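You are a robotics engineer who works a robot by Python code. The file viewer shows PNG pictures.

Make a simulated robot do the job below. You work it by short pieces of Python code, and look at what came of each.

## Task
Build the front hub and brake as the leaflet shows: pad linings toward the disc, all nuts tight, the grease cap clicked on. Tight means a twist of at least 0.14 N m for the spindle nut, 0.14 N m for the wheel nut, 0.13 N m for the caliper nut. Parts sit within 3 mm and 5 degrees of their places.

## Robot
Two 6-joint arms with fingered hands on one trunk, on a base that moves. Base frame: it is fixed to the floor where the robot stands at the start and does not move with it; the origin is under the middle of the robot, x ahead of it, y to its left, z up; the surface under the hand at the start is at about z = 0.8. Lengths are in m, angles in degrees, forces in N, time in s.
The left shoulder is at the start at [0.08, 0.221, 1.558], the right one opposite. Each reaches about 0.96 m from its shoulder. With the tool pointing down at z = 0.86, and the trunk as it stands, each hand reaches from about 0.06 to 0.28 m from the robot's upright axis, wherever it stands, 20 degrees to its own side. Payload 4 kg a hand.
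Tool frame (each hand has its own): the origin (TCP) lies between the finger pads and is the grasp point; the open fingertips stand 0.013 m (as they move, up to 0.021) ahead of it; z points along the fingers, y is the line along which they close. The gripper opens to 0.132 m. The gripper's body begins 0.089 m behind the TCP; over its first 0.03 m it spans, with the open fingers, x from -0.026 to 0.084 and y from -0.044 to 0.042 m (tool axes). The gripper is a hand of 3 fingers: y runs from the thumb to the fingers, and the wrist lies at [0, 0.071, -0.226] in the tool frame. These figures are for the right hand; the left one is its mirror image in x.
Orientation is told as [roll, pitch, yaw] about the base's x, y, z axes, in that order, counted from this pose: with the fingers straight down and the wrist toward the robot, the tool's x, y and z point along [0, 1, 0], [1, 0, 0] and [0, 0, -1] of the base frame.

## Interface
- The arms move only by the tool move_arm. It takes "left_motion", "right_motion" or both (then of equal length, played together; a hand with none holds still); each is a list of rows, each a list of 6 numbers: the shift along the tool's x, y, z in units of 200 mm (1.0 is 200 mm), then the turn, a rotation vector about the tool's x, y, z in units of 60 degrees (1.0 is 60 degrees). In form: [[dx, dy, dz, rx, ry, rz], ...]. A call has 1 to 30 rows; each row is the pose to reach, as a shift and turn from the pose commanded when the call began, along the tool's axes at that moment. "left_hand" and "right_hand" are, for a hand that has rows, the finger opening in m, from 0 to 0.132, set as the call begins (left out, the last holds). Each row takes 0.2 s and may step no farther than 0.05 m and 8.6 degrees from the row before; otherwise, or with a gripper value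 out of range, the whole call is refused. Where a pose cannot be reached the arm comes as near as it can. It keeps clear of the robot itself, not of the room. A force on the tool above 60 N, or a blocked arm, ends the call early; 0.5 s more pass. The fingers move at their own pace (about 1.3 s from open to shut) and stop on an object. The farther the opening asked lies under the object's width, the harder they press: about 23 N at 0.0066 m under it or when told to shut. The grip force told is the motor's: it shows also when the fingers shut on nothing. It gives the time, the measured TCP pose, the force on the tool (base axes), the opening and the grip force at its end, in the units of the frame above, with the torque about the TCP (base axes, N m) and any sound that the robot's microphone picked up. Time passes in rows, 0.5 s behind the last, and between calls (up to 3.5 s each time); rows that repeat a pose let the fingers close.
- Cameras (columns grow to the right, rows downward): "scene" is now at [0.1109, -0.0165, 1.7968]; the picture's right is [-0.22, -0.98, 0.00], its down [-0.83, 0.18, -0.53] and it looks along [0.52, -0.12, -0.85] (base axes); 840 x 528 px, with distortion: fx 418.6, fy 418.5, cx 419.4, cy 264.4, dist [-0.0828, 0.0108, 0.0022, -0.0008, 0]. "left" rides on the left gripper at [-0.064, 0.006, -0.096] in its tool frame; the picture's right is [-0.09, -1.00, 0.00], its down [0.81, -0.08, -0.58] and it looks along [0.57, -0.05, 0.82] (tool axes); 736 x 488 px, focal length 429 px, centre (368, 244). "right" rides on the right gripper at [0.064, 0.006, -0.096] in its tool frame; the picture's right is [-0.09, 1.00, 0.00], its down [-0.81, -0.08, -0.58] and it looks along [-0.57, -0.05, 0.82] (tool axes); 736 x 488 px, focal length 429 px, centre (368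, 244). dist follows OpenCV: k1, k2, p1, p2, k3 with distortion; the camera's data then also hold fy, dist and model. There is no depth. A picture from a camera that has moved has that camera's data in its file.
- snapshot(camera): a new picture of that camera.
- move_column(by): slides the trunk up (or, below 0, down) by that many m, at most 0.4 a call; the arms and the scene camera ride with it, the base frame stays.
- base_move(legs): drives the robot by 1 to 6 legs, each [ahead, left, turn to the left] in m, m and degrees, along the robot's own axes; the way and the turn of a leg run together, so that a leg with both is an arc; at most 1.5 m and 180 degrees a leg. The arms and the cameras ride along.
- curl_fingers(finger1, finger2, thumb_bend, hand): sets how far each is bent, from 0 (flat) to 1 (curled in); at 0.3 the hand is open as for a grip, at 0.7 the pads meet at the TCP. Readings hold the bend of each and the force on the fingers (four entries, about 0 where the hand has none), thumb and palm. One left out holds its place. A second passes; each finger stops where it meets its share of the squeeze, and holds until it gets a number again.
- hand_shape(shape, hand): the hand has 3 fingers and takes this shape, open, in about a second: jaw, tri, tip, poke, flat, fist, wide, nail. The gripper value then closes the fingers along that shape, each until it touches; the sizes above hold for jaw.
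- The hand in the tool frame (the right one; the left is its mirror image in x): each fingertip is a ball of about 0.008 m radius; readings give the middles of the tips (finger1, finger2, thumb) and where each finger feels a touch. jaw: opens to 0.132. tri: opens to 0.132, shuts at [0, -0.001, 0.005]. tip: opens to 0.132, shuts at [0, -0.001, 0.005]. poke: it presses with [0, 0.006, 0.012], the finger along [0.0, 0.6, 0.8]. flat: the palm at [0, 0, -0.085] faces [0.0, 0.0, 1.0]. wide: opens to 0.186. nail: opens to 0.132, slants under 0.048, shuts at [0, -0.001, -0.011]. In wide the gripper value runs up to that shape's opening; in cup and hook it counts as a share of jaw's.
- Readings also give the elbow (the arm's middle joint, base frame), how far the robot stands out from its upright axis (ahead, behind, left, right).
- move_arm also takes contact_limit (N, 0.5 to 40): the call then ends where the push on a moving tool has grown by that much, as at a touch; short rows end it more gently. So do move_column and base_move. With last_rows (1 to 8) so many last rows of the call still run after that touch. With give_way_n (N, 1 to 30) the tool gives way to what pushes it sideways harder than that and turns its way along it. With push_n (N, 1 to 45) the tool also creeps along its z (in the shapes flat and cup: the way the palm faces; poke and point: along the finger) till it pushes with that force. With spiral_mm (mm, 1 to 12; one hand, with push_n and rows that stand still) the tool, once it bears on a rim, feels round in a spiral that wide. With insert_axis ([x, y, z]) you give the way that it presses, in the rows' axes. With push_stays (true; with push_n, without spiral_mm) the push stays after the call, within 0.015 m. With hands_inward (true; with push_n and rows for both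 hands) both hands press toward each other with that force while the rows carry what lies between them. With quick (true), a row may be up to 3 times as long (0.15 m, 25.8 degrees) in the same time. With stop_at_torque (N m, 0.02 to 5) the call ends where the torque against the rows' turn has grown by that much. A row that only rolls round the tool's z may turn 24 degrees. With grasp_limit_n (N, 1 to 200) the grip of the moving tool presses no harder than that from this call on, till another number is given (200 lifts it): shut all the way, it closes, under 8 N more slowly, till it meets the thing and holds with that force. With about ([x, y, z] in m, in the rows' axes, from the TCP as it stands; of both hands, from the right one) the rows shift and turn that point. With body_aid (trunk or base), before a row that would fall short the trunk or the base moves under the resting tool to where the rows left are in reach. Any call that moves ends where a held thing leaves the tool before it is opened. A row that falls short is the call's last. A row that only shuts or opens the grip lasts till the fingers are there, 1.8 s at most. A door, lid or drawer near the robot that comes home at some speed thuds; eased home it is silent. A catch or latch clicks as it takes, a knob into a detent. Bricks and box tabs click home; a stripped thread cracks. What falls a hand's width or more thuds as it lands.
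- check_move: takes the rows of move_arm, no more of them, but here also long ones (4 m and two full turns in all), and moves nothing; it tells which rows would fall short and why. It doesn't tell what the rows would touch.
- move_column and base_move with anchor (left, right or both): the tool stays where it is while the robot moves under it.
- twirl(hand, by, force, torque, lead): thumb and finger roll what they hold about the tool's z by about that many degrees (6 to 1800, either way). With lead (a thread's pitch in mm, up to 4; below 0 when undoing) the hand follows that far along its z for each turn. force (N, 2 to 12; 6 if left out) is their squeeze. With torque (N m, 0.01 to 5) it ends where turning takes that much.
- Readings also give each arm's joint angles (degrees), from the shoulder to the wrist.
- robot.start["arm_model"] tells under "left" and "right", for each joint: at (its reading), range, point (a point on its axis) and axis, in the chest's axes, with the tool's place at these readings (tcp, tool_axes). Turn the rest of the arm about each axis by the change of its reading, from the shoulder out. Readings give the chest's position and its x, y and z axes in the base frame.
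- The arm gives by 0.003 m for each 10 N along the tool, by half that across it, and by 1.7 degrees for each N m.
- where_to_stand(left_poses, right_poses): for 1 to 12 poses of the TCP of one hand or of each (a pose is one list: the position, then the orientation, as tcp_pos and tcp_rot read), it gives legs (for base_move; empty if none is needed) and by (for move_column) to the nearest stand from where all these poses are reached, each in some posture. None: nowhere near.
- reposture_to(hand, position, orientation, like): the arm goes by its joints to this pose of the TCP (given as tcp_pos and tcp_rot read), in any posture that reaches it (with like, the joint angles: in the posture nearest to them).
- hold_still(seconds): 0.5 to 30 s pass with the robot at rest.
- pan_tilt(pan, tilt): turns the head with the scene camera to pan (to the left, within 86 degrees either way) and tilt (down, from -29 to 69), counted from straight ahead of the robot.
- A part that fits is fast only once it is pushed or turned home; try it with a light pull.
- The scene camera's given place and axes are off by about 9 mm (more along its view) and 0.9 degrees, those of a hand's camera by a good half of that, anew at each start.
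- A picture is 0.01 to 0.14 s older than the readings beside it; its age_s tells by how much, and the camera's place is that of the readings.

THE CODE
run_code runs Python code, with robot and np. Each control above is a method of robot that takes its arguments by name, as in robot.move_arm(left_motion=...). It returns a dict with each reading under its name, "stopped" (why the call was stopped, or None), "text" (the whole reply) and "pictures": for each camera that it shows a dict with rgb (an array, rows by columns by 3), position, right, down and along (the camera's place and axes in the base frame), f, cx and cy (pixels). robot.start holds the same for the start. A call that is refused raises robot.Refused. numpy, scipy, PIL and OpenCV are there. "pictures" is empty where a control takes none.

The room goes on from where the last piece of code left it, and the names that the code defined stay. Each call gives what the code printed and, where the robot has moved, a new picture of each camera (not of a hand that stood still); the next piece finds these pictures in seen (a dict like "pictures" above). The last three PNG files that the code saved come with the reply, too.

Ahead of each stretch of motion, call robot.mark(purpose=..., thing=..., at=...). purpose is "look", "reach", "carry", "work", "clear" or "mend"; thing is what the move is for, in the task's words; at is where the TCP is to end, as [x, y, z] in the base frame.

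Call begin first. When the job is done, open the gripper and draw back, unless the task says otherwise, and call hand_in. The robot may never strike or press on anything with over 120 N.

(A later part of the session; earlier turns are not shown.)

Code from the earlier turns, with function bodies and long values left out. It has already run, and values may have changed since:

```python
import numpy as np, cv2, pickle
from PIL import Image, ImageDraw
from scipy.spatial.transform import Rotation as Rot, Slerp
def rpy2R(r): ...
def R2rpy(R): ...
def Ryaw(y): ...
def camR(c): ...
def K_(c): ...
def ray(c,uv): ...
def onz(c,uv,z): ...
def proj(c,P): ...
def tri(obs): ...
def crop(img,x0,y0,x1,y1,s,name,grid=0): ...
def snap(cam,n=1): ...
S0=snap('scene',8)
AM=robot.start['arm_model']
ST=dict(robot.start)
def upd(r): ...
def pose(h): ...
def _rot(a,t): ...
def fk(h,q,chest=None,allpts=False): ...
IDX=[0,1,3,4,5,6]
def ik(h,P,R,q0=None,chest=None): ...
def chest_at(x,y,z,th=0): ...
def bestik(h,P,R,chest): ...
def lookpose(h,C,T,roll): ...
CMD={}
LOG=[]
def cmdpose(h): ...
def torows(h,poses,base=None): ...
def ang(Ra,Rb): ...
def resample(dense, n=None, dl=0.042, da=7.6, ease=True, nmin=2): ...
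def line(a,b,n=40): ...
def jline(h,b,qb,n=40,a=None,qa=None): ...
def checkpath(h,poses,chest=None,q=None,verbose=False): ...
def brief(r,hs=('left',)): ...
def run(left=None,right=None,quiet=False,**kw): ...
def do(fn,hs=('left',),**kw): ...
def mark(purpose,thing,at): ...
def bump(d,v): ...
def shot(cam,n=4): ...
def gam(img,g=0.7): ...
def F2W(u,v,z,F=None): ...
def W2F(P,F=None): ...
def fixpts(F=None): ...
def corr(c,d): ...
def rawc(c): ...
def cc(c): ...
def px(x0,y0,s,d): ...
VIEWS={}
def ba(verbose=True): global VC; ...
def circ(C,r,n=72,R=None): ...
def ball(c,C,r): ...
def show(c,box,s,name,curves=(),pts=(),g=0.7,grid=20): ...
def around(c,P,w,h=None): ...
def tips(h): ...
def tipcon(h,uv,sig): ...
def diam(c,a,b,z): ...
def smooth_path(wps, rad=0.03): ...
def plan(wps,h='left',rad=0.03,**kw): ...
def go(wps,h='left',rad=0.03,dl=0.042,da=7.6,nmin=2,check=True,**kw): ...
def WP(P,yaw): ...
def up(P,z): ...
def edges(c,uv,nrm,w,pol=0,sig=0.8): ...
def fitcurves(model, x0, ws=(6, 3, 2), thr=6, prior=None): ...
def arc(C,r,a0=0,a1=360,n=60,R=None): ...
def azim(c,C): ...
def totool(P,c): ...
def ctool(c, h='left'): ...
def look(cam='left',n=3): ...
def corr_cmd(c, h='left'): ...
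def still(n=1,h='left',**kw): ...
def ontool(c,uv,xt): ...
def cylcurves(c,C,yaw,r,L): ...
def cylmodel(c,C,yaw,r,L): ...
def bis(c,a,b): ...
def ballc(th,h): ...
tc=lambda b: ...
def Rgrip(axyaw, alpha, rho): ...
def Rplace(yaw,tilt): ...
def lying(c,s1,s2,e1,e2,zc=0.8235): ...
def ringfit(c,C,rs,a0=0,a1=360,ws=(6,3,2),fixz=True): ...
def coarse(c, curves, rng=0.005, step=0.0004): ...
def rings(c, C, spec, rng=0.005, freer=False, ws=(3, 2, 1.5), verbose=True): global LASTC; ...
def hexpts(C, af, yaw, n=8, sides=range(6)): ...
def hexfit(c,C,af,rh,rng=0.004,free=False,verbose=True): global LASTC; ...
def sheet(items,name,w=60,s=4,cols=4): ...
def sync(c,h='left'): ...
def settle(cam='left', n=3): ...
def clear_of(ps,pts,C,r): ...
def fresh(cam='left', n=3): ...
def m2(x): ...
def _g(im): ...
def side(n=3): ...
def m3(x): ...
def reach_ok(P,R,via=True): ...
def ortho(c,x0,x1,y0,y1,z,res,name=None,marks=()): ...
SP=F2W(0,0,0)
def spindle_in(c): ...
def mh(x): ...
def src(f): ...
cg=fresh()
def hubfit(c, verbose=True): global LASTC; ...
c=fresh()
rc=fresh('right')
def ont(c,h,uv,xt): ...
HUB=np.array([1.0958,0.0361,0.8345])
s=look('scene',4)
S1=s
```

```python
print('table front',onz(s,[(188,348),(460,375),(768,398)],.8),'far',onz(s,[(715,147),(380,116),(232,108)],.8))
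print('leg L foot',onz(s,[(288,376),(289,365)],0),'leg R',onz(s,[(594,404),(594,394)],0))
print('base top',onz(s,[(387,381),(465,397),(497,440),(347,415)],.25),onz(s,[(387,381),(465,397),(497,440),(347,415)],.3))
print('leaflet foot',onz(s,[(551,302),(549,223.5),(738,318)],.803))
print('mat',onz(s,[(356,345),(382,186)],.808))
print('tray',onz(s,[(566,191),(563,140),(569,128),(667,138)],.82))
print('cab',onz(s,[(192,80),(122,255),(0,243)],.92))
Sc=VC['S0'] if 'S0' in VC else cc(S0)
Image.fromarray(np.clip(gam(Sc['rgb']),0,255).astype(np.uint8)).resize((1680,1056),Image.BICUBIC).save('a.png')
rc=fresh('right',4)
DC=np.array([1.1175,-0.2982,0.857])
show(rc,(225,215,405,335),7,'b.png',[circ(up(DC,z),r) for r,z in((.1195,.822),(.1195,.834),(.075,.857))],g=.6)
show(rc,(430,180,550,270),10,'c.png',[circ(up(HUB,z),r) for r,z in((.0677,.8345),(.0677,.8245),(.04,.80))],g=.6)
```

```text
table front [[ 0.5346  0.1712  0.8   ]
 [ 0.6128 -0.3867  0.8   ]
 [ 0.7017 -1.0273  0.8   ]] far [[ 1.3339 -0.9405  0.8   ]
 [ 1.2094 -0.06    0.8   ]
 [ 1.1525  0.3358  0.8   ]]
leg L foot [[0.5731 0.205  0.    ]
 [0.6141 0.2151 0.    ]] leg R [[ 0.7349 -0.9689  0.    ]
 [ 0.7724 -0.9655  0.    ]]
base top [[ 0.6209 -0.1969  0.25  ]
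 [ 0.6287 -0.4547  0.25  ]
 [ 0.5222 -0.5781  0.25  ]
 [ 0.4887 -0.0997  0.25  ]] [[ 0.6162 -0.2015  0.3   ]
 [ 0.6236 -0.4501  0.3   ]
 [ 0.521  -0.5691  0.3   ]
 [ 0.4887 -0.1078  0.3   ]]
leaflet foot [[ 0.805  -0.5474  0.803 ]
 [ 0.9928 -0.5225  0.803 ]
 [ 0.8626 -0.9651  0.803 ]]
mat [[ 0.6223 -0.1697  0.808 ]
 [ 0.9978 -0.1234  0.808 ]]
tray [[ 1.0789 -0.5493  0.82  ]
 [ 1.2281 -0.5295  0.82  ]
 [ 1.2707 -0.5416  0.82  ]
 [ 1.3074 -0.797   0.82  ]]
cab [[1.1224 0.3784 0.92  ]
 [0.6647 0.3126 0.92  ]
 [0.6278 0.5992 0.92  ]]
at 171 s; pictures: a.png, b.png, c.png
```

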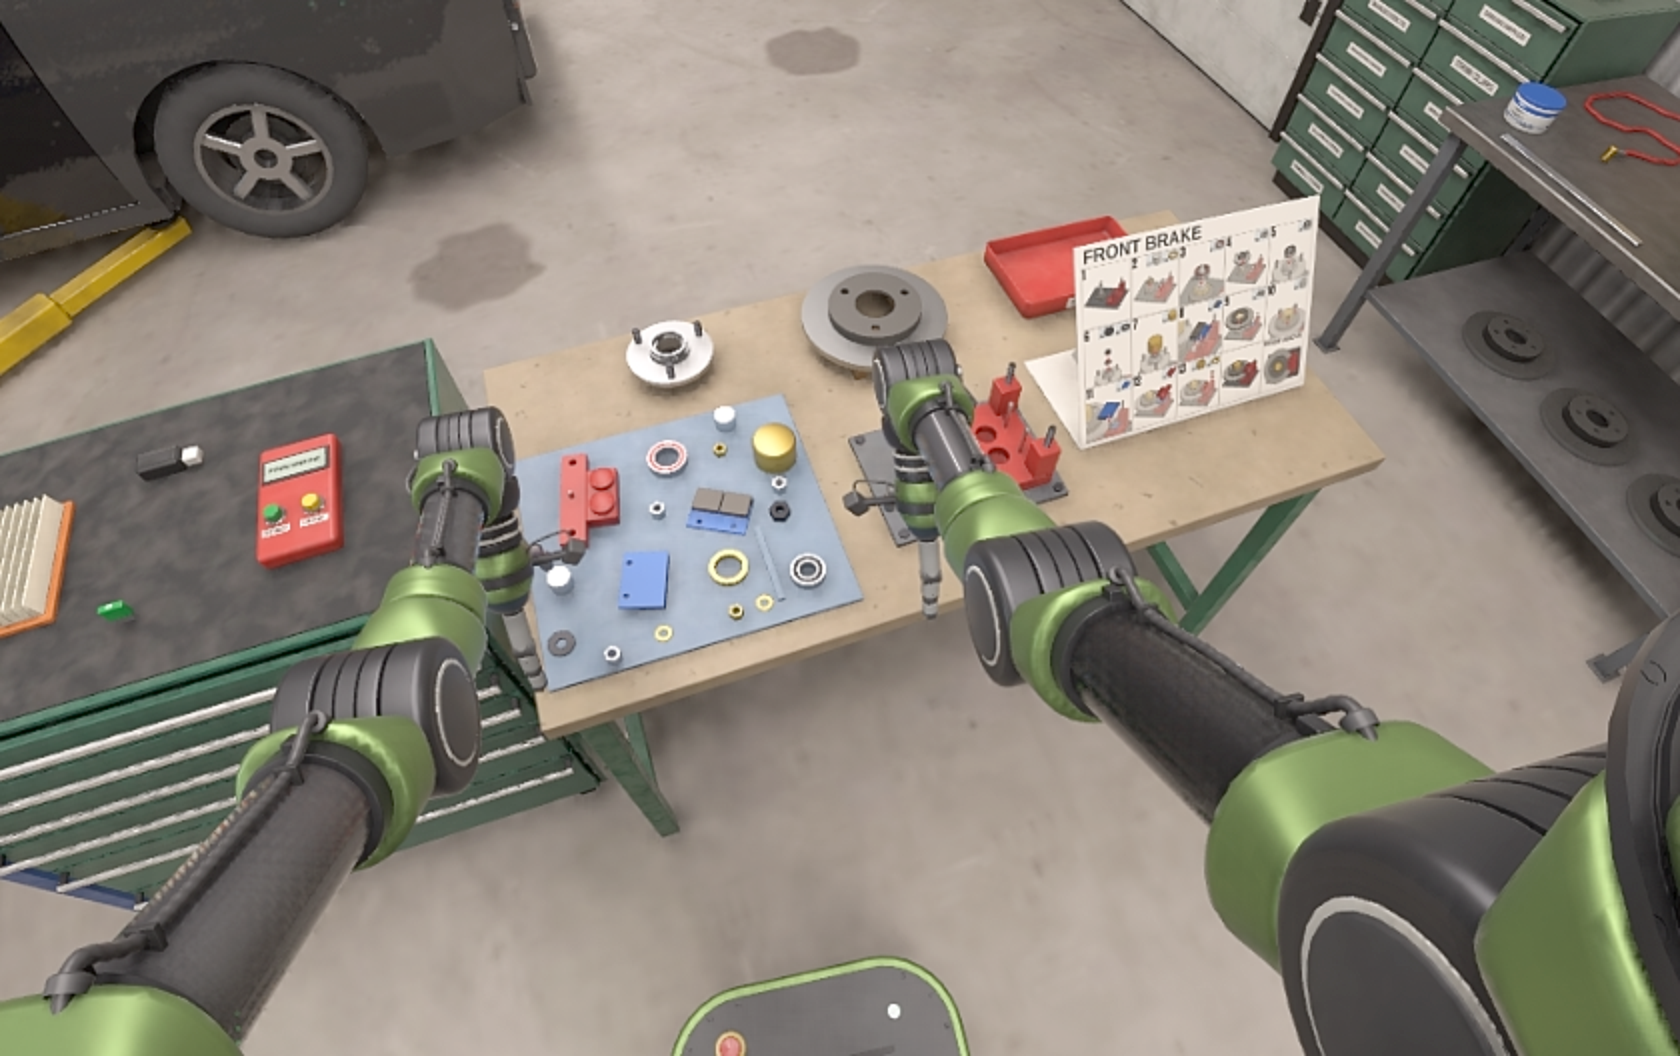

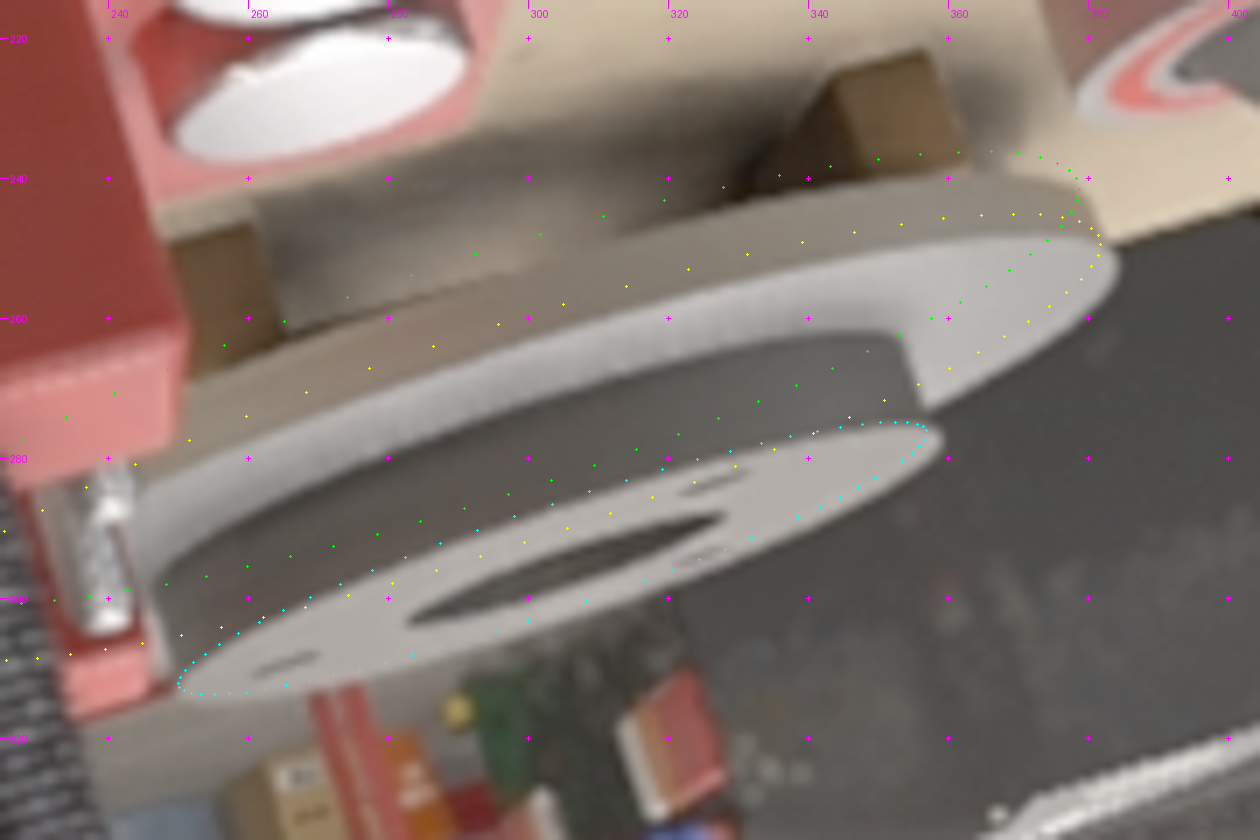

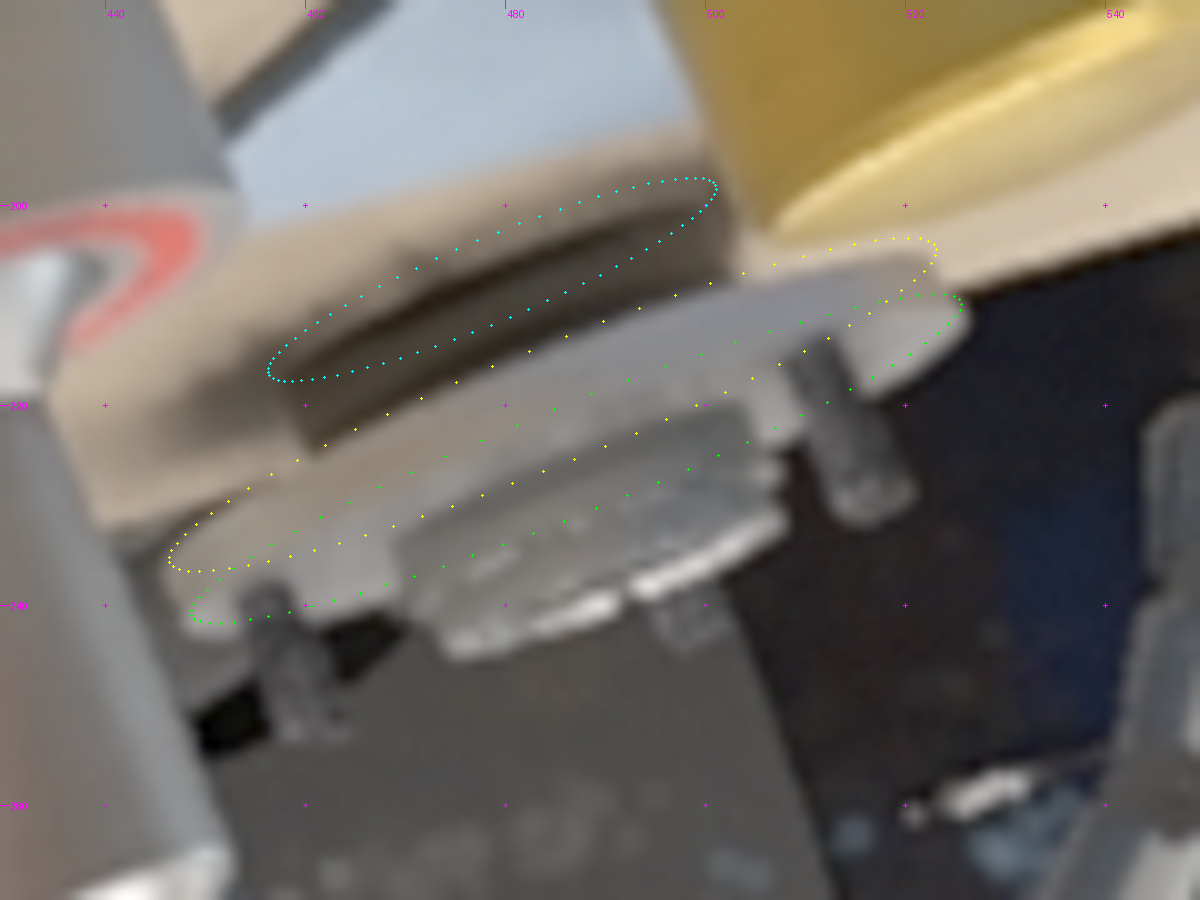

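```python
mark('mend','hub',up(HUB,0.846))
r=do('hand_shape',shape='jaw',hand='left'); print(r['left_fingertips'])
settle(); c=fresh(); sync(c)
x2=rings(c,up(HUB,.8345),[(.0677,0,50,110),(.0677,0,250,310),(.0677,0,140,220)],rng=.002,freer=True); print(totool(x2,c))
R=Ryaw(142); T=up(x2,0.852)+R[:,1]*0.002
p0=cmdpose('left')[0]
r=run(left=[(up(T,p0[2]),R)]*2+[(up(T,z),R) for z in(0.860,0.856,0.853,0.851)],left_hand=0.072)
print(r['left_fingertips'])
```

```text
t=172.1 stopped=None
 left pos [1.096, 0.0388, 0.8626] rot [0.1, 0.0, 142.1] F [0.8, -1.1, 0.2] T [0.05, -0.01, 0.02] open 0.1318 grip 0.1
[[-0.012, 0.0761, 0.0042], [0.0117, 0.0749, 0.0055], [-0.0006, -0.0759, 0.0042]]
rings [1.0959 0.0361 0.8345] [0.0678 0.0677 0.0677] inl 173/180 med 0.15
[ 0.0022 -0.0015  0.0291]
t=173.9 stopped=None
 left pos [1.0956, 0.0392, 0.8495] rot [0.1, 0.0, 142.1] F [-0.2, 0.4, 1.7] T [0.01, 0.01, -0.01] open 0.0715 grip 0.1
 left joints allow a turn about the tool's z of: [10.0, -40.0]
[[-0.0114, 0.0437, 0.0054], [0.0127, 0.043, 0.0048], [0.0005, -0.0445, 0.0036]]
at 174 s; pictures: scene, left
```

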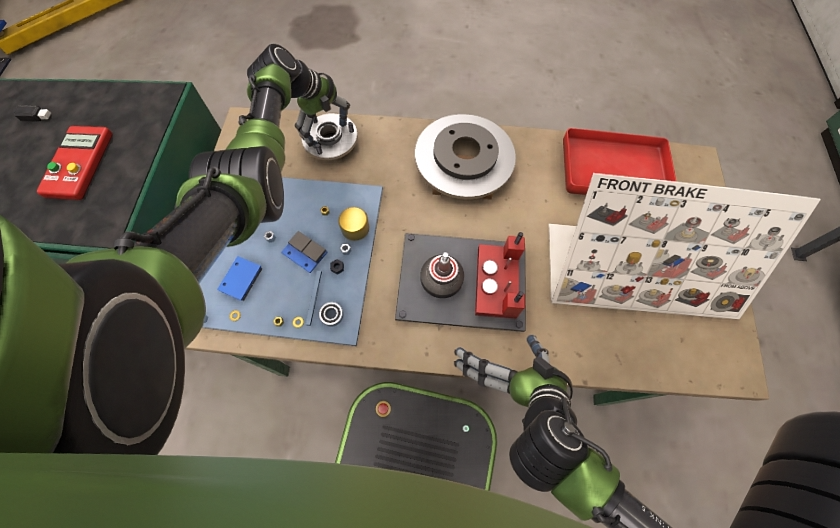

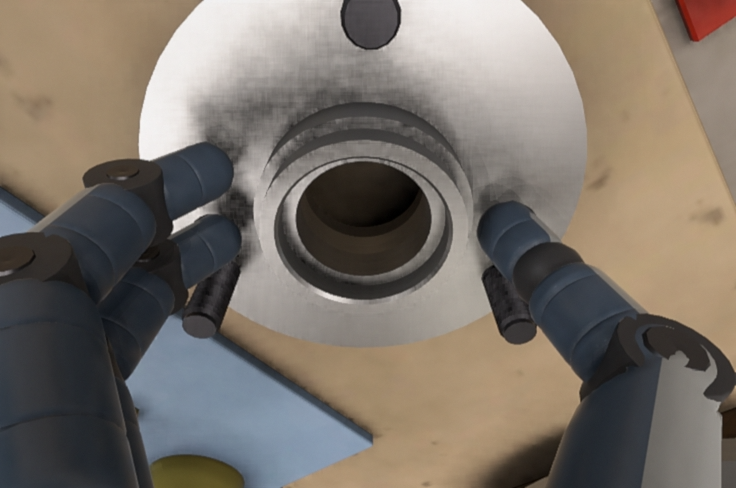

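```python
r=still(5,push_n=3); print(r.get('left_touch'),r['left_fingertips'])
r=still(1,left_hand=0.0,grasp_limit_n=200)
for k in('left_fingertips','left_touch','left_finger forces','left_bend'): print(k,r.get(k))
settle(); cg=fresh(); sync(cg); print(cmdpose('left')[0])
HX=np.array([0.0,-0.001,0.011,0,0]); HX=hubfit(cg); p,R=ctool(cg); print(p+R@HX[:3])
```

```text
t=175.5 stopped=None
 left pos [1.0957, 0.0386, 0.8474] rot [0.2, 0.0, 141.6] F [-0.3, 0.1, 3.2] T [0.09, 0.1, 0.02] open 0.0714 grip 0.0
 left_mean force: [0.3, 0.1, 2.02]
 left_touch: [[-0.0125, 0.0464, 0.0143], [0.01, 0.0453, 0.0139], -]
 right_mean force: [0.08, -0.06, 0.0]
 left joints allow a turn about the tool's z of: [10.0, -40.0]
[[-0.0125, 0.0464, 0.0143], [0.01, 0.0453, 0.0139], None] [[-0.0114, 0.0437, 0.0054], [0.0119, 0.0434, 0.005], [0.0005, -0.0445, 0.0036]]
t=176.5 stopped=None
 left pos [1.0964, 0.0382, 0.8471] rot [0.2, 0.0, 141.6] F [-1.7, 1.2, 3.9] T [0.1, 0.1, 0.02] open 0.0609 grip 0.0
 left_mean force: [-0.41, 0.26, 3.72]
 left_touch: [[-0.0136, 0.0361, 0.0147], [0.0113, 0.0356, 0.0126], -]
 right_mean force: [0.08, -0.18, 0.01]
 left joints allow a turn about the tool's z of: [10.0, -40.0]
left_fingertips [[-0.0118, 0.0353, 0.0051], [0.0122, 0.036, 0.0045], [0.0006, -0.0411, 0.0041]]
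left_touch [[-0.0136, 0.0361, 0.0147], [0.0113, 0.0356, 0.0126], None]
left_finger forces [1.5, 3.2, 0.0, 0.1, 0.3, 0.1]
left_bend [0.53, 0.53, 0.5]
[1.0962 0.0374 0.848 ]
hub in tool [ 0.0005 -0.0013  0.0132] [ 0.0363 -0.3068] inl 307/360 med 0.19
[1.0969 0.0362 0.8348]
at 177 s; pictures: scene, left
```

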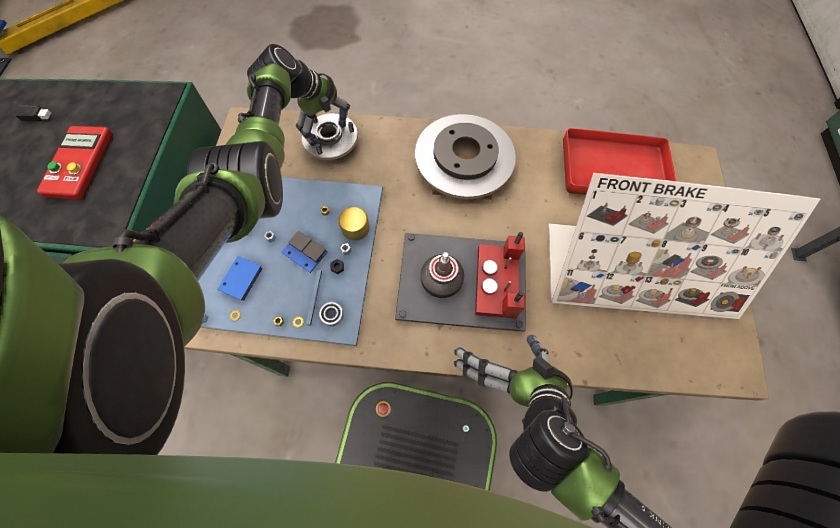

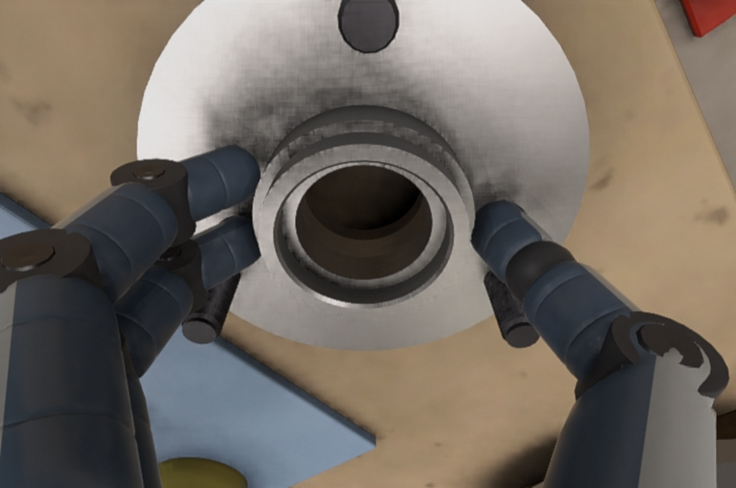

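```python
r=still(3)
for k in('left_fingertips','left_touch','left_finger forces','left_bend'): print(k,r.get(k))
if r['left_grip_force']>20:
    p,R=cmdpose('left')
    r=run(left=[(p+[0,0,d],R) for d in(.001,.002,.003,.003,.003,.003,.003)])
    for k in('left_fingertips','left_touch','left_finger forces','left_bend'): print(k,r.get(k))
    c=r['pictures']['left']; c['cam']='left'; c=cc(c); x=hubfit(c); p,R=ctool(c); print(p,p+R@x[:3])
    settle(); c=fresh(); x=hubfit(c); p,R=ctool(c); print(p,p+R@x[:3])
```

```text
t=177.3 stopped=None
 left pos [1.0967, 0.0379, 0.8474] rot [0.3, -0.2, 141.6] F [0.6, 0.5, 3.6] T [0.18, 0.21, 0.09] open 0.0557 grip 22.6
 left_mean force: [-0.88, 1.05, 3.99]
 left_touch: [[-0.011, 0.0291, 0.0068], [0.0116, 0.0311, 0.0074], [0.001, -0.0339, 0.004]]
 right_mean force: [-0.03, -0.25, 0.02]
 left joints allow a turn about the tool's z of: [10.0, -40.0]
left_fingertips [[-0.0121, 0.0336, 0.0059], [0.0131, 0.0355, 0.0051], [0.0001, -0.0382, 0.004]]
left_touch [[-0.011, 0.0291, 0.0068], [0.0116, 0.0311, 0.0074], [0.001, -0.0339, 0.004]]
left_finger forces [11.7, 13.7, 0.0, 0.0, 21.5, 0.0]
left_bend [0.55, 0.54, 0.52]
!! off from commanded left [ 0.0001  0.0006 -0.0034] 0.1632932983236453
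t=178.8 stopped=None
 left pos [1.0963, 0.038, 0.8476] rot [0.3, -0.1, 141.6] F [3.4, 1.1, -1.3] T [0.08, 0.12, 0.01] open 0.0555 grip 23.5
 left_mean force: [2.9, 1.02, -1.39]
 left_touch: [[-0.0095, 0.0287, 0.0062], [0.0115, 0.0301, 0.0065], [0.0007, -0.0327, 0.0043]]
 right_mean force: [0.17, -0.14, -0.05]
 left joints allow a turn about the tool's z of: [10.0, -40.0]
left_fingertips [[-0.0112, 0.0338, 0.0052], [0.0118, 0.0342, 0.0045], [0.0007, -0.0391, 0.0034]]
left_touch [[-0.0095, 0.0287, 0.0062], [0.0115, 0.0301, 0.0065], [0.0007, -0.0327, 0.0043]]
left_finger forces [12.2, 12.3, 0.1, 0.0, 24.4, 0.0]
left_bend [0.55, 0.54, 0.52]
Traceback (most recent call last):
  File "code100", line 7, in <module>
    c=r['pictures']['left']; c['cam']='left'; c=cc(c); x=hubfit(c); p,R=ctool(c); print(p,p+R@x[:3])
      ~~~~~~~~~~~~~^^^^^^^^
KeyError: 'left'
at 179 s; pictures: scene, left
```

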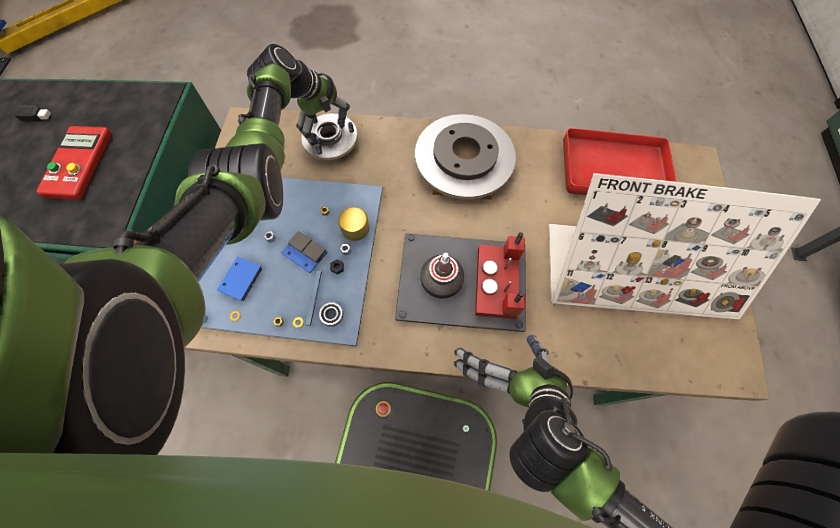

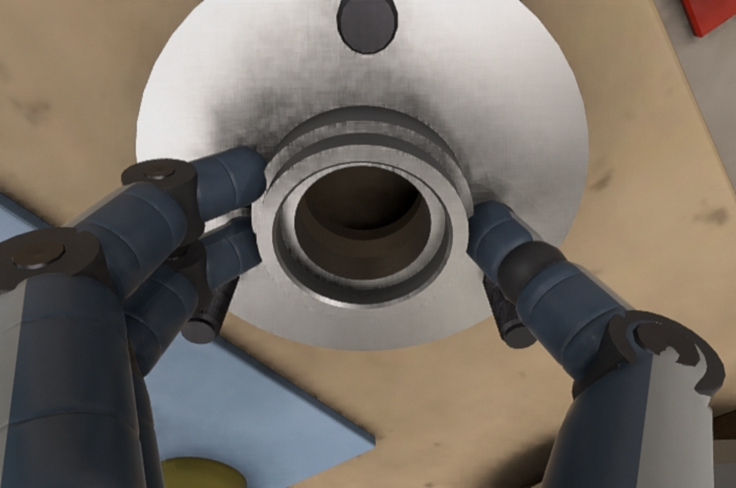

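```python
def step(dz):
    p,R=cmdpose('left')
    r=run(left=[(p+[0,0,dz*d],R) for d in(.5,1,1,1,1)],quiet=True)
    print(r['left_tcp_pos'],'F',r['left_mean force'],'T',r['left_ft_torque'],r['left_opening'],r['left_grip_force'],r['left_finger forces'],'\n',r['left_fingertips'],r.get('left_touch'))
    settle(); c=fresh(); x=hubfit(c); p,R=ctool(c); print(p,p+R@x[:3]); return x
x=step(.003)
```

```text
!! off from commanded left [-0.0009  0.0012 -0.0063] 0.259732476170289
[1.0953, 0.0386, 0.8477] F [0.79, -0.54, -7.22] T [0.05, 0.07, -0.04] 0.0555 22.9 [11.2, 11.8, 0.0, 0.0, 22.7, 0.0] 
 [[-0.0112, 0.0338, 0.0052], [0.0118, 0.0342, 0.0045], [0.0003, -0.0381, 0.0048]] [[-0.0102, 0.0283, 0.0057], [0.0105, 0.029, 0.0051], [0.0012, -0.0332, 0.004]]
hub in tool [ 0.0008 -0.0009  0.0136] [ 0.0266 -0.5376] inl 303/360 med 0.17
[1.0954 0.0373 0.8486] [1.0956 0.0361 0.835 ]
at 180 s; pictures: scene
```

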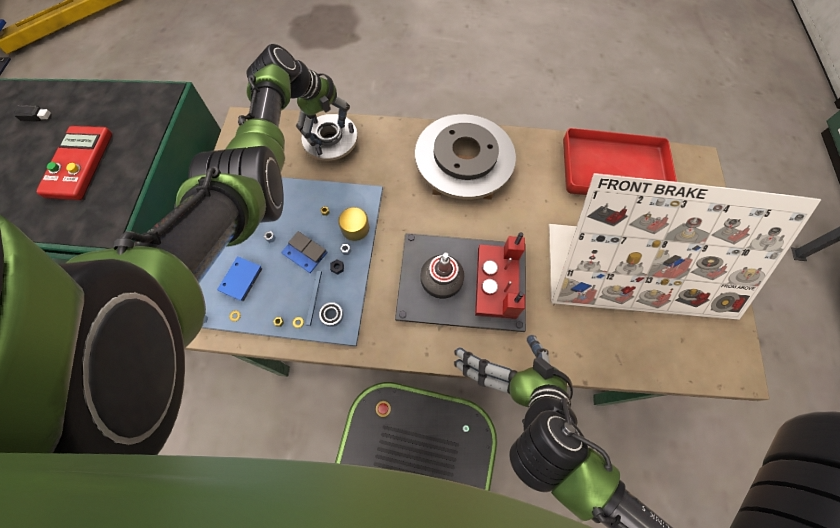

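```python
x=step(.003)
```

```text
[1.0974, 0.0396, 0.8564] F [0.9, 0.59, -5.4] T [0.15, 0.28, 0.06] 0.0494 23.0 [10.6, 17.7, 0.0, 0.0, 21.2, 0.0] 
 [[-0.0122, 0.0285, 0.0048], [0.0122, 0.0303, 0.0056], [0.0003, -0.0352, 0.0025]] [[-0.0106, 0.0251, 0.0068], [0.0078, 0.0307, 0.0136], [0.0011, -0.0292, 0.0027]]
hub in tool [ 0.0007 -0.0027  0.0159] [ 3.5008 -1.9222] inl 65/360 med 0.81
[1.0968 0.0385 0.8554] [1.0985 0.0363 0.8395]
at 181 s; pictures: scene, left
```

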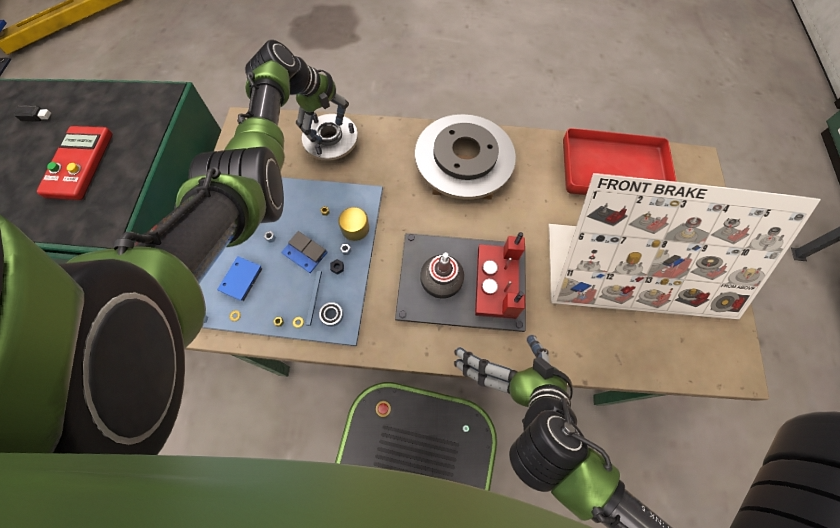

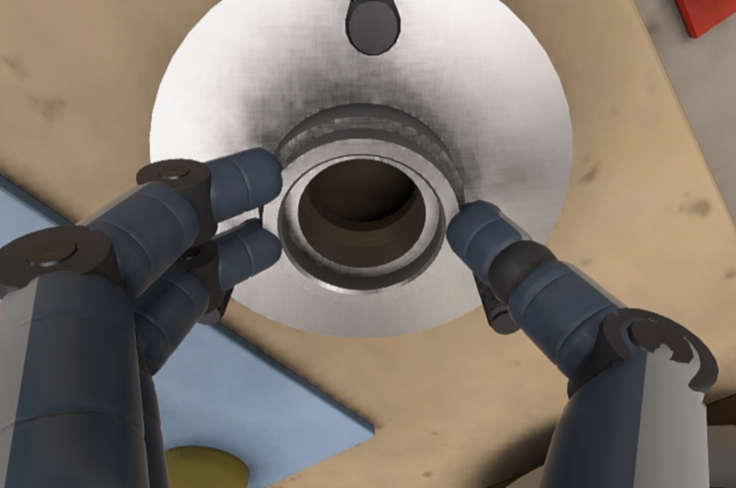

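```python
print(robot.start['stands out'])
LT,res=tri([(Sc,(1074/2,247/2)),(S1,(593,172.5))]); print('leaflet top left',LT,res)
def Rrim(phi,th):
    e=np.array([np.cos(np.radians(phi)),np.sin(np.radians(phi)),0]); Z=np.array([0,0,1.]); t=np.radians(th)
    z=-np.sin(t)*e-np.cos(t)*Z; y=-np.cos(t)*e+np.sin(t)*Z
    return np.c_[np.cross(y,z),y,z]
def rim(C,phi,th,r,z,o=0.026):
    # thumb tip centre at radius r, height z
    R=Rrim(phi,th); e=np.array([np.cos(np.radians(phi)),np.sin(np.radians(phi)),0])
    return up(C,z)+e*r-R@np.array([0,-(o/2+.0085),.004]),R
def multi(h,P,R,chest):
    out=[]
    for q5 in(-60,0,60):
        for q7 in(-120,-40,40,120):
            q,e,m=ik(h,P,R,[0,20,0,70,q5,-60,q7],chest)
            if e<1 and not any(np.abs(q-o[0]).max()<3 for o in out): out.append((q,m))
    return out
for bx,by,th,cz in[(.39,-.10,0,1.30),(.39,-.10,0,1.25),(.42,-.12,8,1.30),(.42,-.12,8,1.35),(.44,-.15,8,1.35),(.44,-.2,8,1.30)]:
    ch=chest_at(bx,by,cz,th); print(bx,by,th,cz)
    for h,ph in(('left',89),('right',-91)):
        print('  ',h,[(np.round(q).astype(int).tolist(),round(m)) for q,m in multi(h,*rim(HUB,ph,55,.061,.8145),ch)])
```

```text
[0.726, 0.29, 0.293, 0.293]
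leaflet top left [ 0.9506 -0.5262  1.0677] [array([-0.3, -0.2]), array([0.3, 0.5])]
0.39 -0.1 0 1.3
   left [([10, 48, 0, 38, 15, -90, -101], 25)]
   right [([-14, 49, 0, 36, 15, -82, -76], 33)]
0.39 -0.1 0 1.25
   left [([10, 47, 0, 49, 15, -99, -99], 16)]
   right [([-14, 48, 0, 47, 15, -91, -74], 24)]
0.42 -0.12 8 1.3
   left [([3, 49, 0, 36, 15, -89, -103], 26)]
   right [([-9, 35, 0, 62, 14, -92, -71], 23)]
0.42 -0.12 8 1.35
   left []
   right [([-9, 36, 0, 52, 14, -84, -73], 31)]
0.44 -0.15 8 1.35
   left [([6, 50, 0, 27, 15, -81, -108], 25)]
   right [([-12, 34, 0, 56, 14, -85, -70], 30)]
0.44 -0.2 8 1.3
   left [([10, 50, 0, 35, 14, -90, -110], 25)]
   right [([-16, 37, 0, 58, 14, -89, -64], 26)]
at 181 s; pictures: none, as the robot has not moved
```

```python
def pairq(C,phi,r,z,ch,th=55,q0=None):
    o=[]
    for i,(h,ph) in enumerate((('left',phi),('right',phi-180))):
        q,e,m=ik(h,*rim(C,ph,th,r,z),(q0[i] if q0 else [0,30,0,70,15,-90,-100 if h=='left' else -70]),ch)
        o.append((q,e,m))
    return o
def fmt(o): return ' | '.join('%s e%.0f m%.0f'%(np.round(q[IDX]).astype(int).tolist(),e,m) for q,e,m in o)
for bx,by,th in[(.42,-.13,0),(.40,-.10,0),(.40,-.10,-10),(.30,-.10,-10),(.28,-.05,-25)]:
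    print(bx,by,th)
    for cz in(1.28,1.32): print('  pick',cz,fmt(pairq(HUB,89,.061,.8145,chest_at(bx,by,cz,th))))
    for phi in(8,25,40):
        for cz,z in((1.45,.965),(1.55,.965)):
            print('  place',phi,cz,fmt(pairq(SP,phi,.061,z,chest_at(bx,by,cz,th))))
```

```text
0.42 -0.13 0
  pick 1.28 [13, 41, 54, 15, -99, -102] e0 m16 | [-18, 43, 52, 14, -90, -71] e0 m25
  pick 1.32 [13, 42, 46, 14, -92, -104] e0 m23 | [-18, 44, 43, 14, -82, -73] e0 m33
  place 8 1.45 [-36, 43, 49, 11, -102, -134] e0 m13 | [-8, -43, 143, 0, -85, 0] e0 m4
  place 8 1.55 [-36, 53, 12, 11, -75, -139] e6 m10 | [-8, -42, 126, 0, -69, 0] e0 m21
  place 25 1.45 [-33, 33, 66, 13, -107, -119] e0 m8 | [17, -39, 141, 10, -91, -41] e0 m6
  place 25 1.55 [-33, 35, 45, 13, -88, -123] e0 m27 | [17, -38, 124, 10, -75, -44] e0 m23
  place 40 1.45 [-31, 25, 79, 15, -108, -105] e0 m7 | [28, -31, 138, 14, -101, -64] e0 m9
  place 40 1.55 [-31, 25, 62, 14, -92, -109] e0 m23 | [28, -32, 121, 14, -84, -68] e0 m26
0.4 -0.1 0
  pick 1.28 [10, 45, 48, 15, -96, -100] e0 m19 | [-15, 46, 46, 14, -88, -74] e0 m27
  pick 1.32 [10, 46, 39, 15, -88, -102] e0 m27 | [-15, 47, 36, 15, -80, -76] e0 m34
  place 8 1.45 [-38, 54, 26, 11, -91, -135] e0 m24 | [6, -39, 142, 4, -88, -14] e0 m5
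  place 8 1.55 [-38, 54, 12, 10, -72, -136] e25 m10 | [6, -39, 125, 4, -72, -15] e0 m22
  place 25 1.45 [-34, 40, 54, 13, -101, -119] e0 m14 | [25, -33, 139, 11, -96, -48] e0 m8
  place 25 1.55 [-34, 50, 16, 13, -75, -125] e0 m14 | [25, -34, 122, 12, -79, -51] e0 m25
  place 40 1.45 [-32, 30, 70, 15, -105, -104] e0 m10 | [32, -25, 134, 15, -104, -68] e0 m11
  place 40 1.55 [-32, 32, 50, 14, -87, -109] e0 m28 | [32, -26, 118, 14, -88, -72] e0 m27
0.4 -0.1 -10
  pick 1.28 [22, 37, 62, 15, -102, -101] e0 m13 | [-25, 63, 12, 15, -71, -78] e4 m10
  pick 1.32 [22, 37, 55, 15, -96, -102] e0 m19 | [-25, 60, 12, 15, -66, -78] e15 m10
  place 8 1.45 [-28, 41, 51, 11, -103, -132] e0 m12 | [-9, -32, 138, 2, -92, -9] e0 m9
  place 8 1.55 [-28, 53, 12, 11, -75, -137] e3 m10 | [-9, -32, 122, 3, -75, -10] e0 m25
  place 25 1.45 [-25, 32, 68, 14, -107, -117] e0 m8 | [8, -27, 136, 10, -97, -40] e0 m11
  place 25 1.55 [-25, 34, 48, 13, -89, -121] e0 m26 | [8, -28, 120, 10, -80, -43] e0 m27
  place 40 1.45 [-23, 24, 81, 15, -109, -103] e0 m6 | [15, -20, 131, 14, -104, -61] e0 m11
  place 40 1.55 [-23, 24, 64, 14, -92, -107] e0 m23 | [15, -22, 115, 14, -87, -65] e0 m28
0.3 -0.1 -10
  pick 1.28 [20, 64, 12, 14, -76, -103] e16 m10 | [-24, 64, 12, 12, -61, -72] e68 m10
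  pick 1.32 [20, 61, 12, 14, -71, -103] e26 m10 | [-24, 61, 12, 11, -57, -72] e79 m10
  place 8 1.45 [-23, 63, 12, 10, -82, -139] e21 m10 | [-9, -15, 127, 2, -97, -8] e0 m18
  place 8 1.55 [-23, 55, 12, 9, -69, -139] e49 m10 | [-9, -17, 112, 2, -80, -9] e0 m35
  place 25 1.45 [-20, 54, 28, 12, -90, -126] e0 m25 | [2, -11, 124, 9, -100, -34] e0 m15
  place 25 1.55 [-20, 54, 12, 12, -70, -127] e25 m10 | [2, -13, 109, 9, -84, -37] e0 m31
  place 40 1.45 [-18, 40, 54, 14, -99, -110] e0 m16 | [8, -5, 118, 13, -105, -54] e0 m10
  place 40 1.55 [-18, 50, 18, 15, -74, -117] e0 m16 | [8, -7, 103, 13, -88, -58] e0 m27
0.28 -0.05 -25
  pick 1.28 [35, 57, 25, 15, -85, -103] e0 m23 | [-35, 65, 12, 9, -55, -71] e117 m10
  pick 1.32 [35, 60, 12, 15, -74, -104] e7 m10 | [-36, 62, 12, 8, -52, -70] e127 m10
  place 8 1.45 [-11, 62, 12, 10, -83, -138] e12 m10 | [-17, -2, 114, 4, -98, -15] e0 m17
  place 8 1.55 [-11, 55, 12, 10, -70, -137] e40 m10 | [-17, -4, 100, 4, -82, -17] e0 m33
  place 25 1.45 [-7, 47, 41, 13, -96, -122] e0 m19 | [-9, 3, 109, 10, -101, -38] e0 m14
  place 25 1.55 [-8, 53, 12, 13, -71, -126] e15 m10 | [-9, 1, 95, 10, -84, -41] e0 m31
  place 40 1.45 [-5, 36, 61, 14, -102, -107] e0 m13 | [-4, 8, 102, 13, -103, -57] e0 m12
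  place 40 1.55 [-5, 40, 37, 14, -82, -112] e0 m33 | [-4, 7, 88, 13, -87, -61] e0 m28
at 181 s; pictures: none, as the robot has not moved
```

```python
open('lib8.py','w').write('''
def resample2(dL,dR,dl=0.042,da=7.6,nmin=2,ease=True):
    # two dense paths of equal length, played together
    c=[0]
    for i in range(len(dL)-1):
        c.append(c[-1]+max(1e-9,*[max(np.linalg.norm(d[i+1][0]-d[i][0])/dl,ang(d[i][1],d[i+1][1])/da) for d in(dL,dR)]))
    c=np.array(c); T=c[-1]
    def prof(n):
        w=np.ones(n)
        if ease and n>=4: w[0]=.5; w[1]=.85; w[-1]=.35; w[-2]=.75
        return w
    n=max(nmin,int(np.ceil(T)))
    while prof(n).sum()<T: n+=1
    w=prof(n); s=np.minimum(np.cumsum(w)/w.sum()*T,T); out=[]
    for d in(dL,dR):
        P=np.array([x[0] for x in d]); sl=Slerp(c,Rot.from_matrix([x[1] for x in d]))
        out.append([(np.array([np.interp(x,c,P[:,i]) for i in range(3)]),sl(x).as_matrix()) for x in s])
    return out
def chk2(L,R):
    out=[]
    def sub(ps,n=30):
        return [ps[i] for i in np.unique(np.linspace(0,len(ps)-1,min(n,len(ps))).round().astype(int))]
    return robot.check_move(left_motion=torows('left',sub(L)),right_motion=torows('right',sub(R)))['text']
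def run2(L,R,**kw):
    k=int(np.ceil(len(L)/30)); n=int(np.ceil(len(L)/k))
    for i in range(k):
        r=run(left=L[i*n:(i+1)*n],right=R[i*n:(i+1)*n],quiet=i<k-1,**kw)
        if r['stopped']: print('STOP',r['stopped']); break
    return r
def sstep(t): t=np.clip(t,0,1); return t*t*(3-2*t)
''')
exec(open('lib8.py').read())
BASE2=np.array([.425,-.14]); CZ2=1.29
chn=(np.array(ST['chest position']),np.array(ST['chest axes']).T); bnow=np.array(ST['robot x, y, heading'][:2])
SH=np.r_[bnow-BASE2,chn[0][2]-CZ2]; print('shift',SH)
ch2=(chn[0]-SH,chn[1])
print('pick',fmt(pairq(HUB,89,.061,.8145,ch2)))
o=pairq(HUB,89,.10,.875,ch2); print('pre',fmt(o))
PRE=[rim(HUB+SH,ph,55,.10,.875+SH[2],.03) for ph in(89,-91)]; print([p[0] for p in PRE])
settle(); c=fresh(); sync(c); CMD['right']=None
N=120; tt=np.linspace(0,1,N)
def arch(h,tgt,q,lift,t0,t1=1):
    a=cmdpose(h); d=jline(h,tgt,q,n=400); out=[]
    for t in tt:
        u=np.clip((t-t0)/(t1-t0),0,1); p,R=d[int(round(u*399))]
        zmin=a[0][2]+(lift-a[0][2])*sstep(t/(2.2*t0))
        zt=zmin+(tgt[0][2]-zmin)*sstep((u-.6)/.4)
        out.append((up(p,zt),R))
    return out
dL=arch('left',PRE[0],o[0][0],1.0,.10); dR=arch('right',PRE[1],o[1][0],1.06,.08)
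L,Rr=resample2(dL,dR,dl=.04,da=8.2); print(len(L),checkpath('left',L),checkpath('right',Rr)); print(chk2(L,Rr))
for a,b in list(zip(L,Rr))[::2]: print(a[0],np.round(R2rpy(a[1])),b[0],np.round(R2rpy(b[1])))
```

```text
shift [-0.0426 -0.2007  0.1406]
pick [14, 40, 55, 15, -99, -103] e0 m16 | [-19, 41, 53, 14, -89, -70] e0 m26
pre [17, 43, 59, 15, -107, -105] e0 m8 | [-15, 40, 66, 15, -101, -70] e0 m14
[array([ 1.0548, -0.0748,  1.0371]), array([ 1.0516, -0.2544,  1.0371])]
32 {'err': np.float64(0.0), 'margin': np.float64(7.6), 'jump': np.float64(8.4), 'elbow': 39, 'q': array([  17.,   43.,    0.,   60.,   15., -107., -105.])} {'err': np.float64(46.9), 'margin': np.float64(0.0), 'jump': np.float64(11.2), 'elbow': 66, 'q': array([ -15.,   40.,    0.,   66.,   15., -101.,  -70.])}
left hand would fall short: row 24, 25, 26, 27, 28, 29, 30 (row 24: joint 6 at its end (1 is at the shoulder); short by 0.007 m and 130.0 degrees; another posture of the arm reaches the last pose; with body_aid the robot looks for a place from which the rows are in reach)
right hand would fall short: row 3, 4, 5, 6, 7, 8, 9, 10, 11, 12, 13, 14, 15, 16, 17, 18, 19, 20, 21, 22, 23, 24 (row 3: joint 3 at its end (1 is at the shoulder); short by 0.021 m and 1.0 degrees; another posture of the arm reaches the last pose; with body_aid the robot looks for a place from which the rows are in reach)
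left fingertips at the last pose, as now bent (base frame): [[1.042, -0.095, 1.057], [1.066, -0.096, 1.058], [1.054, -0.057, 1.006]]
right fingertips at the last pose, as now bent (base frame): [[1.04, -0.208, 1.095], [1.064, -0.208, 1.095], [1.05, -0.294, 0.973]]
[1.0968 0.0385 0.8686] [  0.  -0. 142.] [ 0.6541 -0.4348  0.9355] [-45. -16. 119.]
[1.0975 0.0396 0.922 ] [ -1.  -0. 141.] [ 0.6579 -0.4277  1.0075] [-44. -17. 118.]
[1.1103 0.0564 0.9776] [ -9.  -3. 128.] [ 0.6692 -0.4087  1.0583] [-40. -18. 114.]
[1.1262 0.0682 1.    ] [-17.  -7. 115.] [ 0.6836 -0.3875  1.06  ] [-36. -20. 111.]
[1.1437 0.0739 1.    ] [-24. -12. 102.] [ 0.7008 -0.3656  1.06  ] [-33. -22. 108.]
[1.161 0.073 1.   ] [-29. -18.  89.] [ 0.7215 -0.3431  1.06  ] [-29. -25. 105.]
[1.1761 0.0654 1.    ] [-33. -25.  76.] [ 0.7459 -0.3205  1.06  ] [-26. -27. 102.]
[1.1874 0.0518 1.    ] [-35. -32.  63.] [ 0.7728 -0.2996  1.06  ] [-22. -29. 100.]
[1.1934 0.0334 1.    ] [-36. -39.  48.] [ 0.8037 -0.2798  1.06  ] [-19. -32.  98.]
[1.1929 0.0119 1.    ] [-34. -45.  32.] [ 0.8363 -0.2633  1.06  ] [-15. -35.  96.]
[ 1.1853 -0.0109  1.0006] [-31. -50.  14.] [ 0.8709 -0.2501  1.0594] [-12. -38.  94.]
[ 1.1706 -0.0328  1.0059] [-25. -54.  -6.] [ 0.9068 -0.2409  1.0559] [ -9. -41.  92.]
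[ 1.149  -0.0518  1.0149] [-18. -56. -28.] [ 0.9447 -0.2361  1.0504] [ -6. -44.  91.]
[ 1.1218 -0.066   1.0252] [-11. -57. -49.] [ 0.982  -0.2365  1.0443] [ -4. -47.  90.]
[ 1.0903 -0.074   1.0335] [ -5. -56. -70.] [ 1.0173 -0.2424  1.0393] [ -2. -51.  89.]
[ 1.0608 -0.0752  1.037 ] [ -1. -55. -88.] [ 1.046  -0.2519  1.0372] [ -0. -54.  89.]
at 181 s; pictures: scene
```

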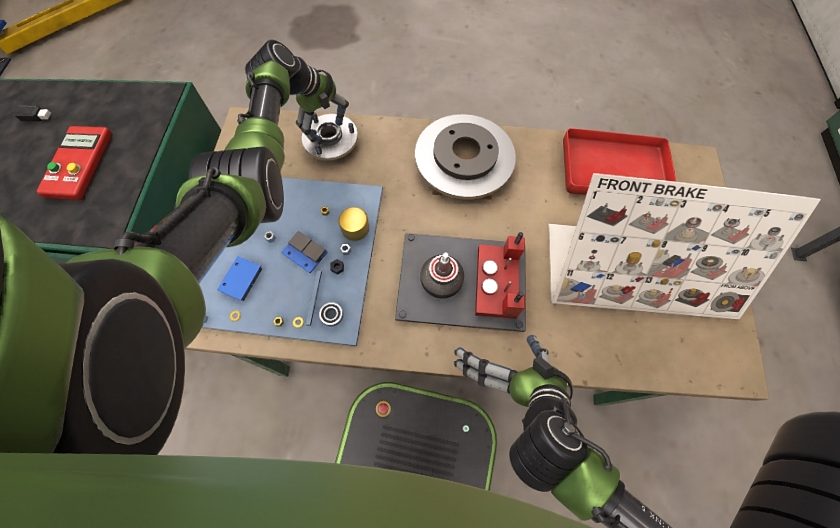

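```python
def torows(h,poses,base=None):
    p0,R0_=base or cmdpose(h); out=[]; prev=np.zeros(3)
    for p,R in poses:
        v=np.degrees(Rot.from_matrix(R0_.T@R).as_rotvec()); n=np.linalg.norm(v)
        if n>1e-6:
            v2=v*(n-360)/n
            if np.linalg.norm(v2-prev)<np.linalg.norm(v-prev): v=v2
        prev=v; out.append(list(map(float,np.r_[R0_.T@(np.array(p)-p0)/0.2,v/60])))
    return out
def arch(h,tgt,q,lift,t0,u0=.6,u1=1):
    a=cmdpose(h); d=jline(h,tgt,q,n=400); out=[]
    for t in tt:
        u=np.clip((t-t0)/(1-t0),0,1); p,R=d[int(round(u*399))]
        zmin=a[0][2]+(lift-a[0][2])*sstep(t/(2.2*t0))
        out.append((up(p,zmin+(tgt[0][2]-zmin)*sstep((u-u0)/(u1-u0))),R))
    return out
dL=arch('left',PRE[0],o[0][0],0.97,.09,.1); dR=arch('right',PRE[1],o[1][0],0.98,.08,.1,.7)
L,Rr=resample2(dL,dR,dl=.04,da=8.2); print(len(L),checkpath('left',L),checkpath('right',Rr)); print(chk2(L,Rr))
# the later carry, shifted into the present stand (trunk 0.17 above its picking height)
def carry_path(C0,C1,ph0,ph1,r,z,n=60,th=55,o=.02,via=None):
    dL=[];dR=[]
    for t in np.linspace(0,1,n):
        C=np.array(C0)*(1-t)+np.array(C1)*t; ph=ph0+(ph1-ph0)*t
        dL.append(rim(C,ph,th,r,z,o)); dR.append(rim(C,ph-180,th,r,z,o))
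    return dL,dR
for cz,z in((1.47,.965),(1.50,.965)):
    sh=np.r_[SH[:2],chn[0][2]-cz]
    a,b=carry_path(HUB+sh,SP[:2].tolist()+[0]+np.zeros(3)+sh if False else np.r_[SP[:2],0]+sh,89,8,.06,z+sh[2],n=16)
    La=L[2::3]+a; Ra=Rr[2::3]+b
    print(cz,checkpath('left',La),checkpath('right',Ra)); print(len(La),chk2(La,Ra))
```

```text
31 {'err': np.float64(0.0), 'margin': np.float64(7.6), 'jump': np.float64(8.3), 'elbow': 41, 'q': array([  17.,   43.,    0.,   60.,   15., -107., -105.])} {'err': np.float64(14.9), 'margin': np.float64(0.0), 'jump': np.float64(5.1), 'elbow': 66, 'q': array([ -15.,   40.,    0.,   66.,   15., -101.,  -70.])}
right hand would fall short: row 14, 15, 16, 17, 18, 19, 20, 21, 22 (row 14: joint 5 at its end (1 is at the shoulder); short by 0.009 m and 1.0 degrees; another posture of the arm reaches the last pose; with body_aid the robot looks for a place from which the rows are in reach)
left fingertips at the last pose, as now bent (base frame): [[1.042, -0.095, 1.057], [1.066, -0.096, 1.058], [1.054, -0.057, 1.006]]
right fingertips at the last pose, as now bent (base frame): [[1.04, -0.208, 1.095], [1.064, -0.208, 1.095], [1.05, -0.294, 0.973]]
1.47 {'err': np.float64(0.0), 'margin': np.float64(8.0), 'jump': np.float64(24.6), 'elbow': 49, 'q': array([ -36.,   40.,    0.,   49.,   11., -100., -135.])} {'err': np.float64(14.7), 'margin': np.float64(0.0), 'jump': np.float64(21.7), 'elbow': 46, 'q': array([-13., -45.,   0., 140.,  -1., -80.,   6.])}
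26 right hand would fall short: row 5, 6, 7, 8 (row 5: joint 5 at its end (1 is at the shoulder); short by 0.028 m and 3.0 degrees; another posture of the arm reaches the last pose; with body_aid the robot looks for a place from which the rows are in reach)
left fingertips at the last pose, as now bent (base frame): [[0.791, -0.492, 0.966], [0.793, -0.516, 0.967], [0.83, -0.499, 0.914]]
right fingertips at the last pose, as now bent (base frame): [[0.753, -0.498, 1.001], [0.756, -0.522, 1.001], [0.669, -0.522, 0.879]]
1.5 {'err': np.float64(0.0), 'margin': np.float64(8.0), 'jump': np.float64(24.6), 'elbow': 41, 'q': array([ -36.,   42.,    0.,   42.,   10.,  -94., -136.])} {'err': np.float64(14.7), 'margin': np.float64(0.0), 'jump': np.float64(30.1), 'elbow': 38, 'q': array([-13., -45.,   0., 135.,  -1., -75.,   6.])}
26 right hand would fall short: row 5, 6, 7, 8 (row 5: joint 5 at its end (1 is at the shoulder); short by 0.028 m and 3.0 degrees; another posture of the arm reaches the last pose; with body_aid the robot looks for a place from which the rows are in reach)
left fingertips at the last pose, as now bent (base frame): [[0.791, -0.492, 0.936], [0.793, -0.516, 0.937], [0.83, -0.499, 0.884]]
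right fingertips at the last pose, as now bent (base frame): [[0.753, -0.498, 0.971], [0.756, -0.522, 0.971], [0.669, -0.522, 0.849]]
at 181 s; pictures: scene
```

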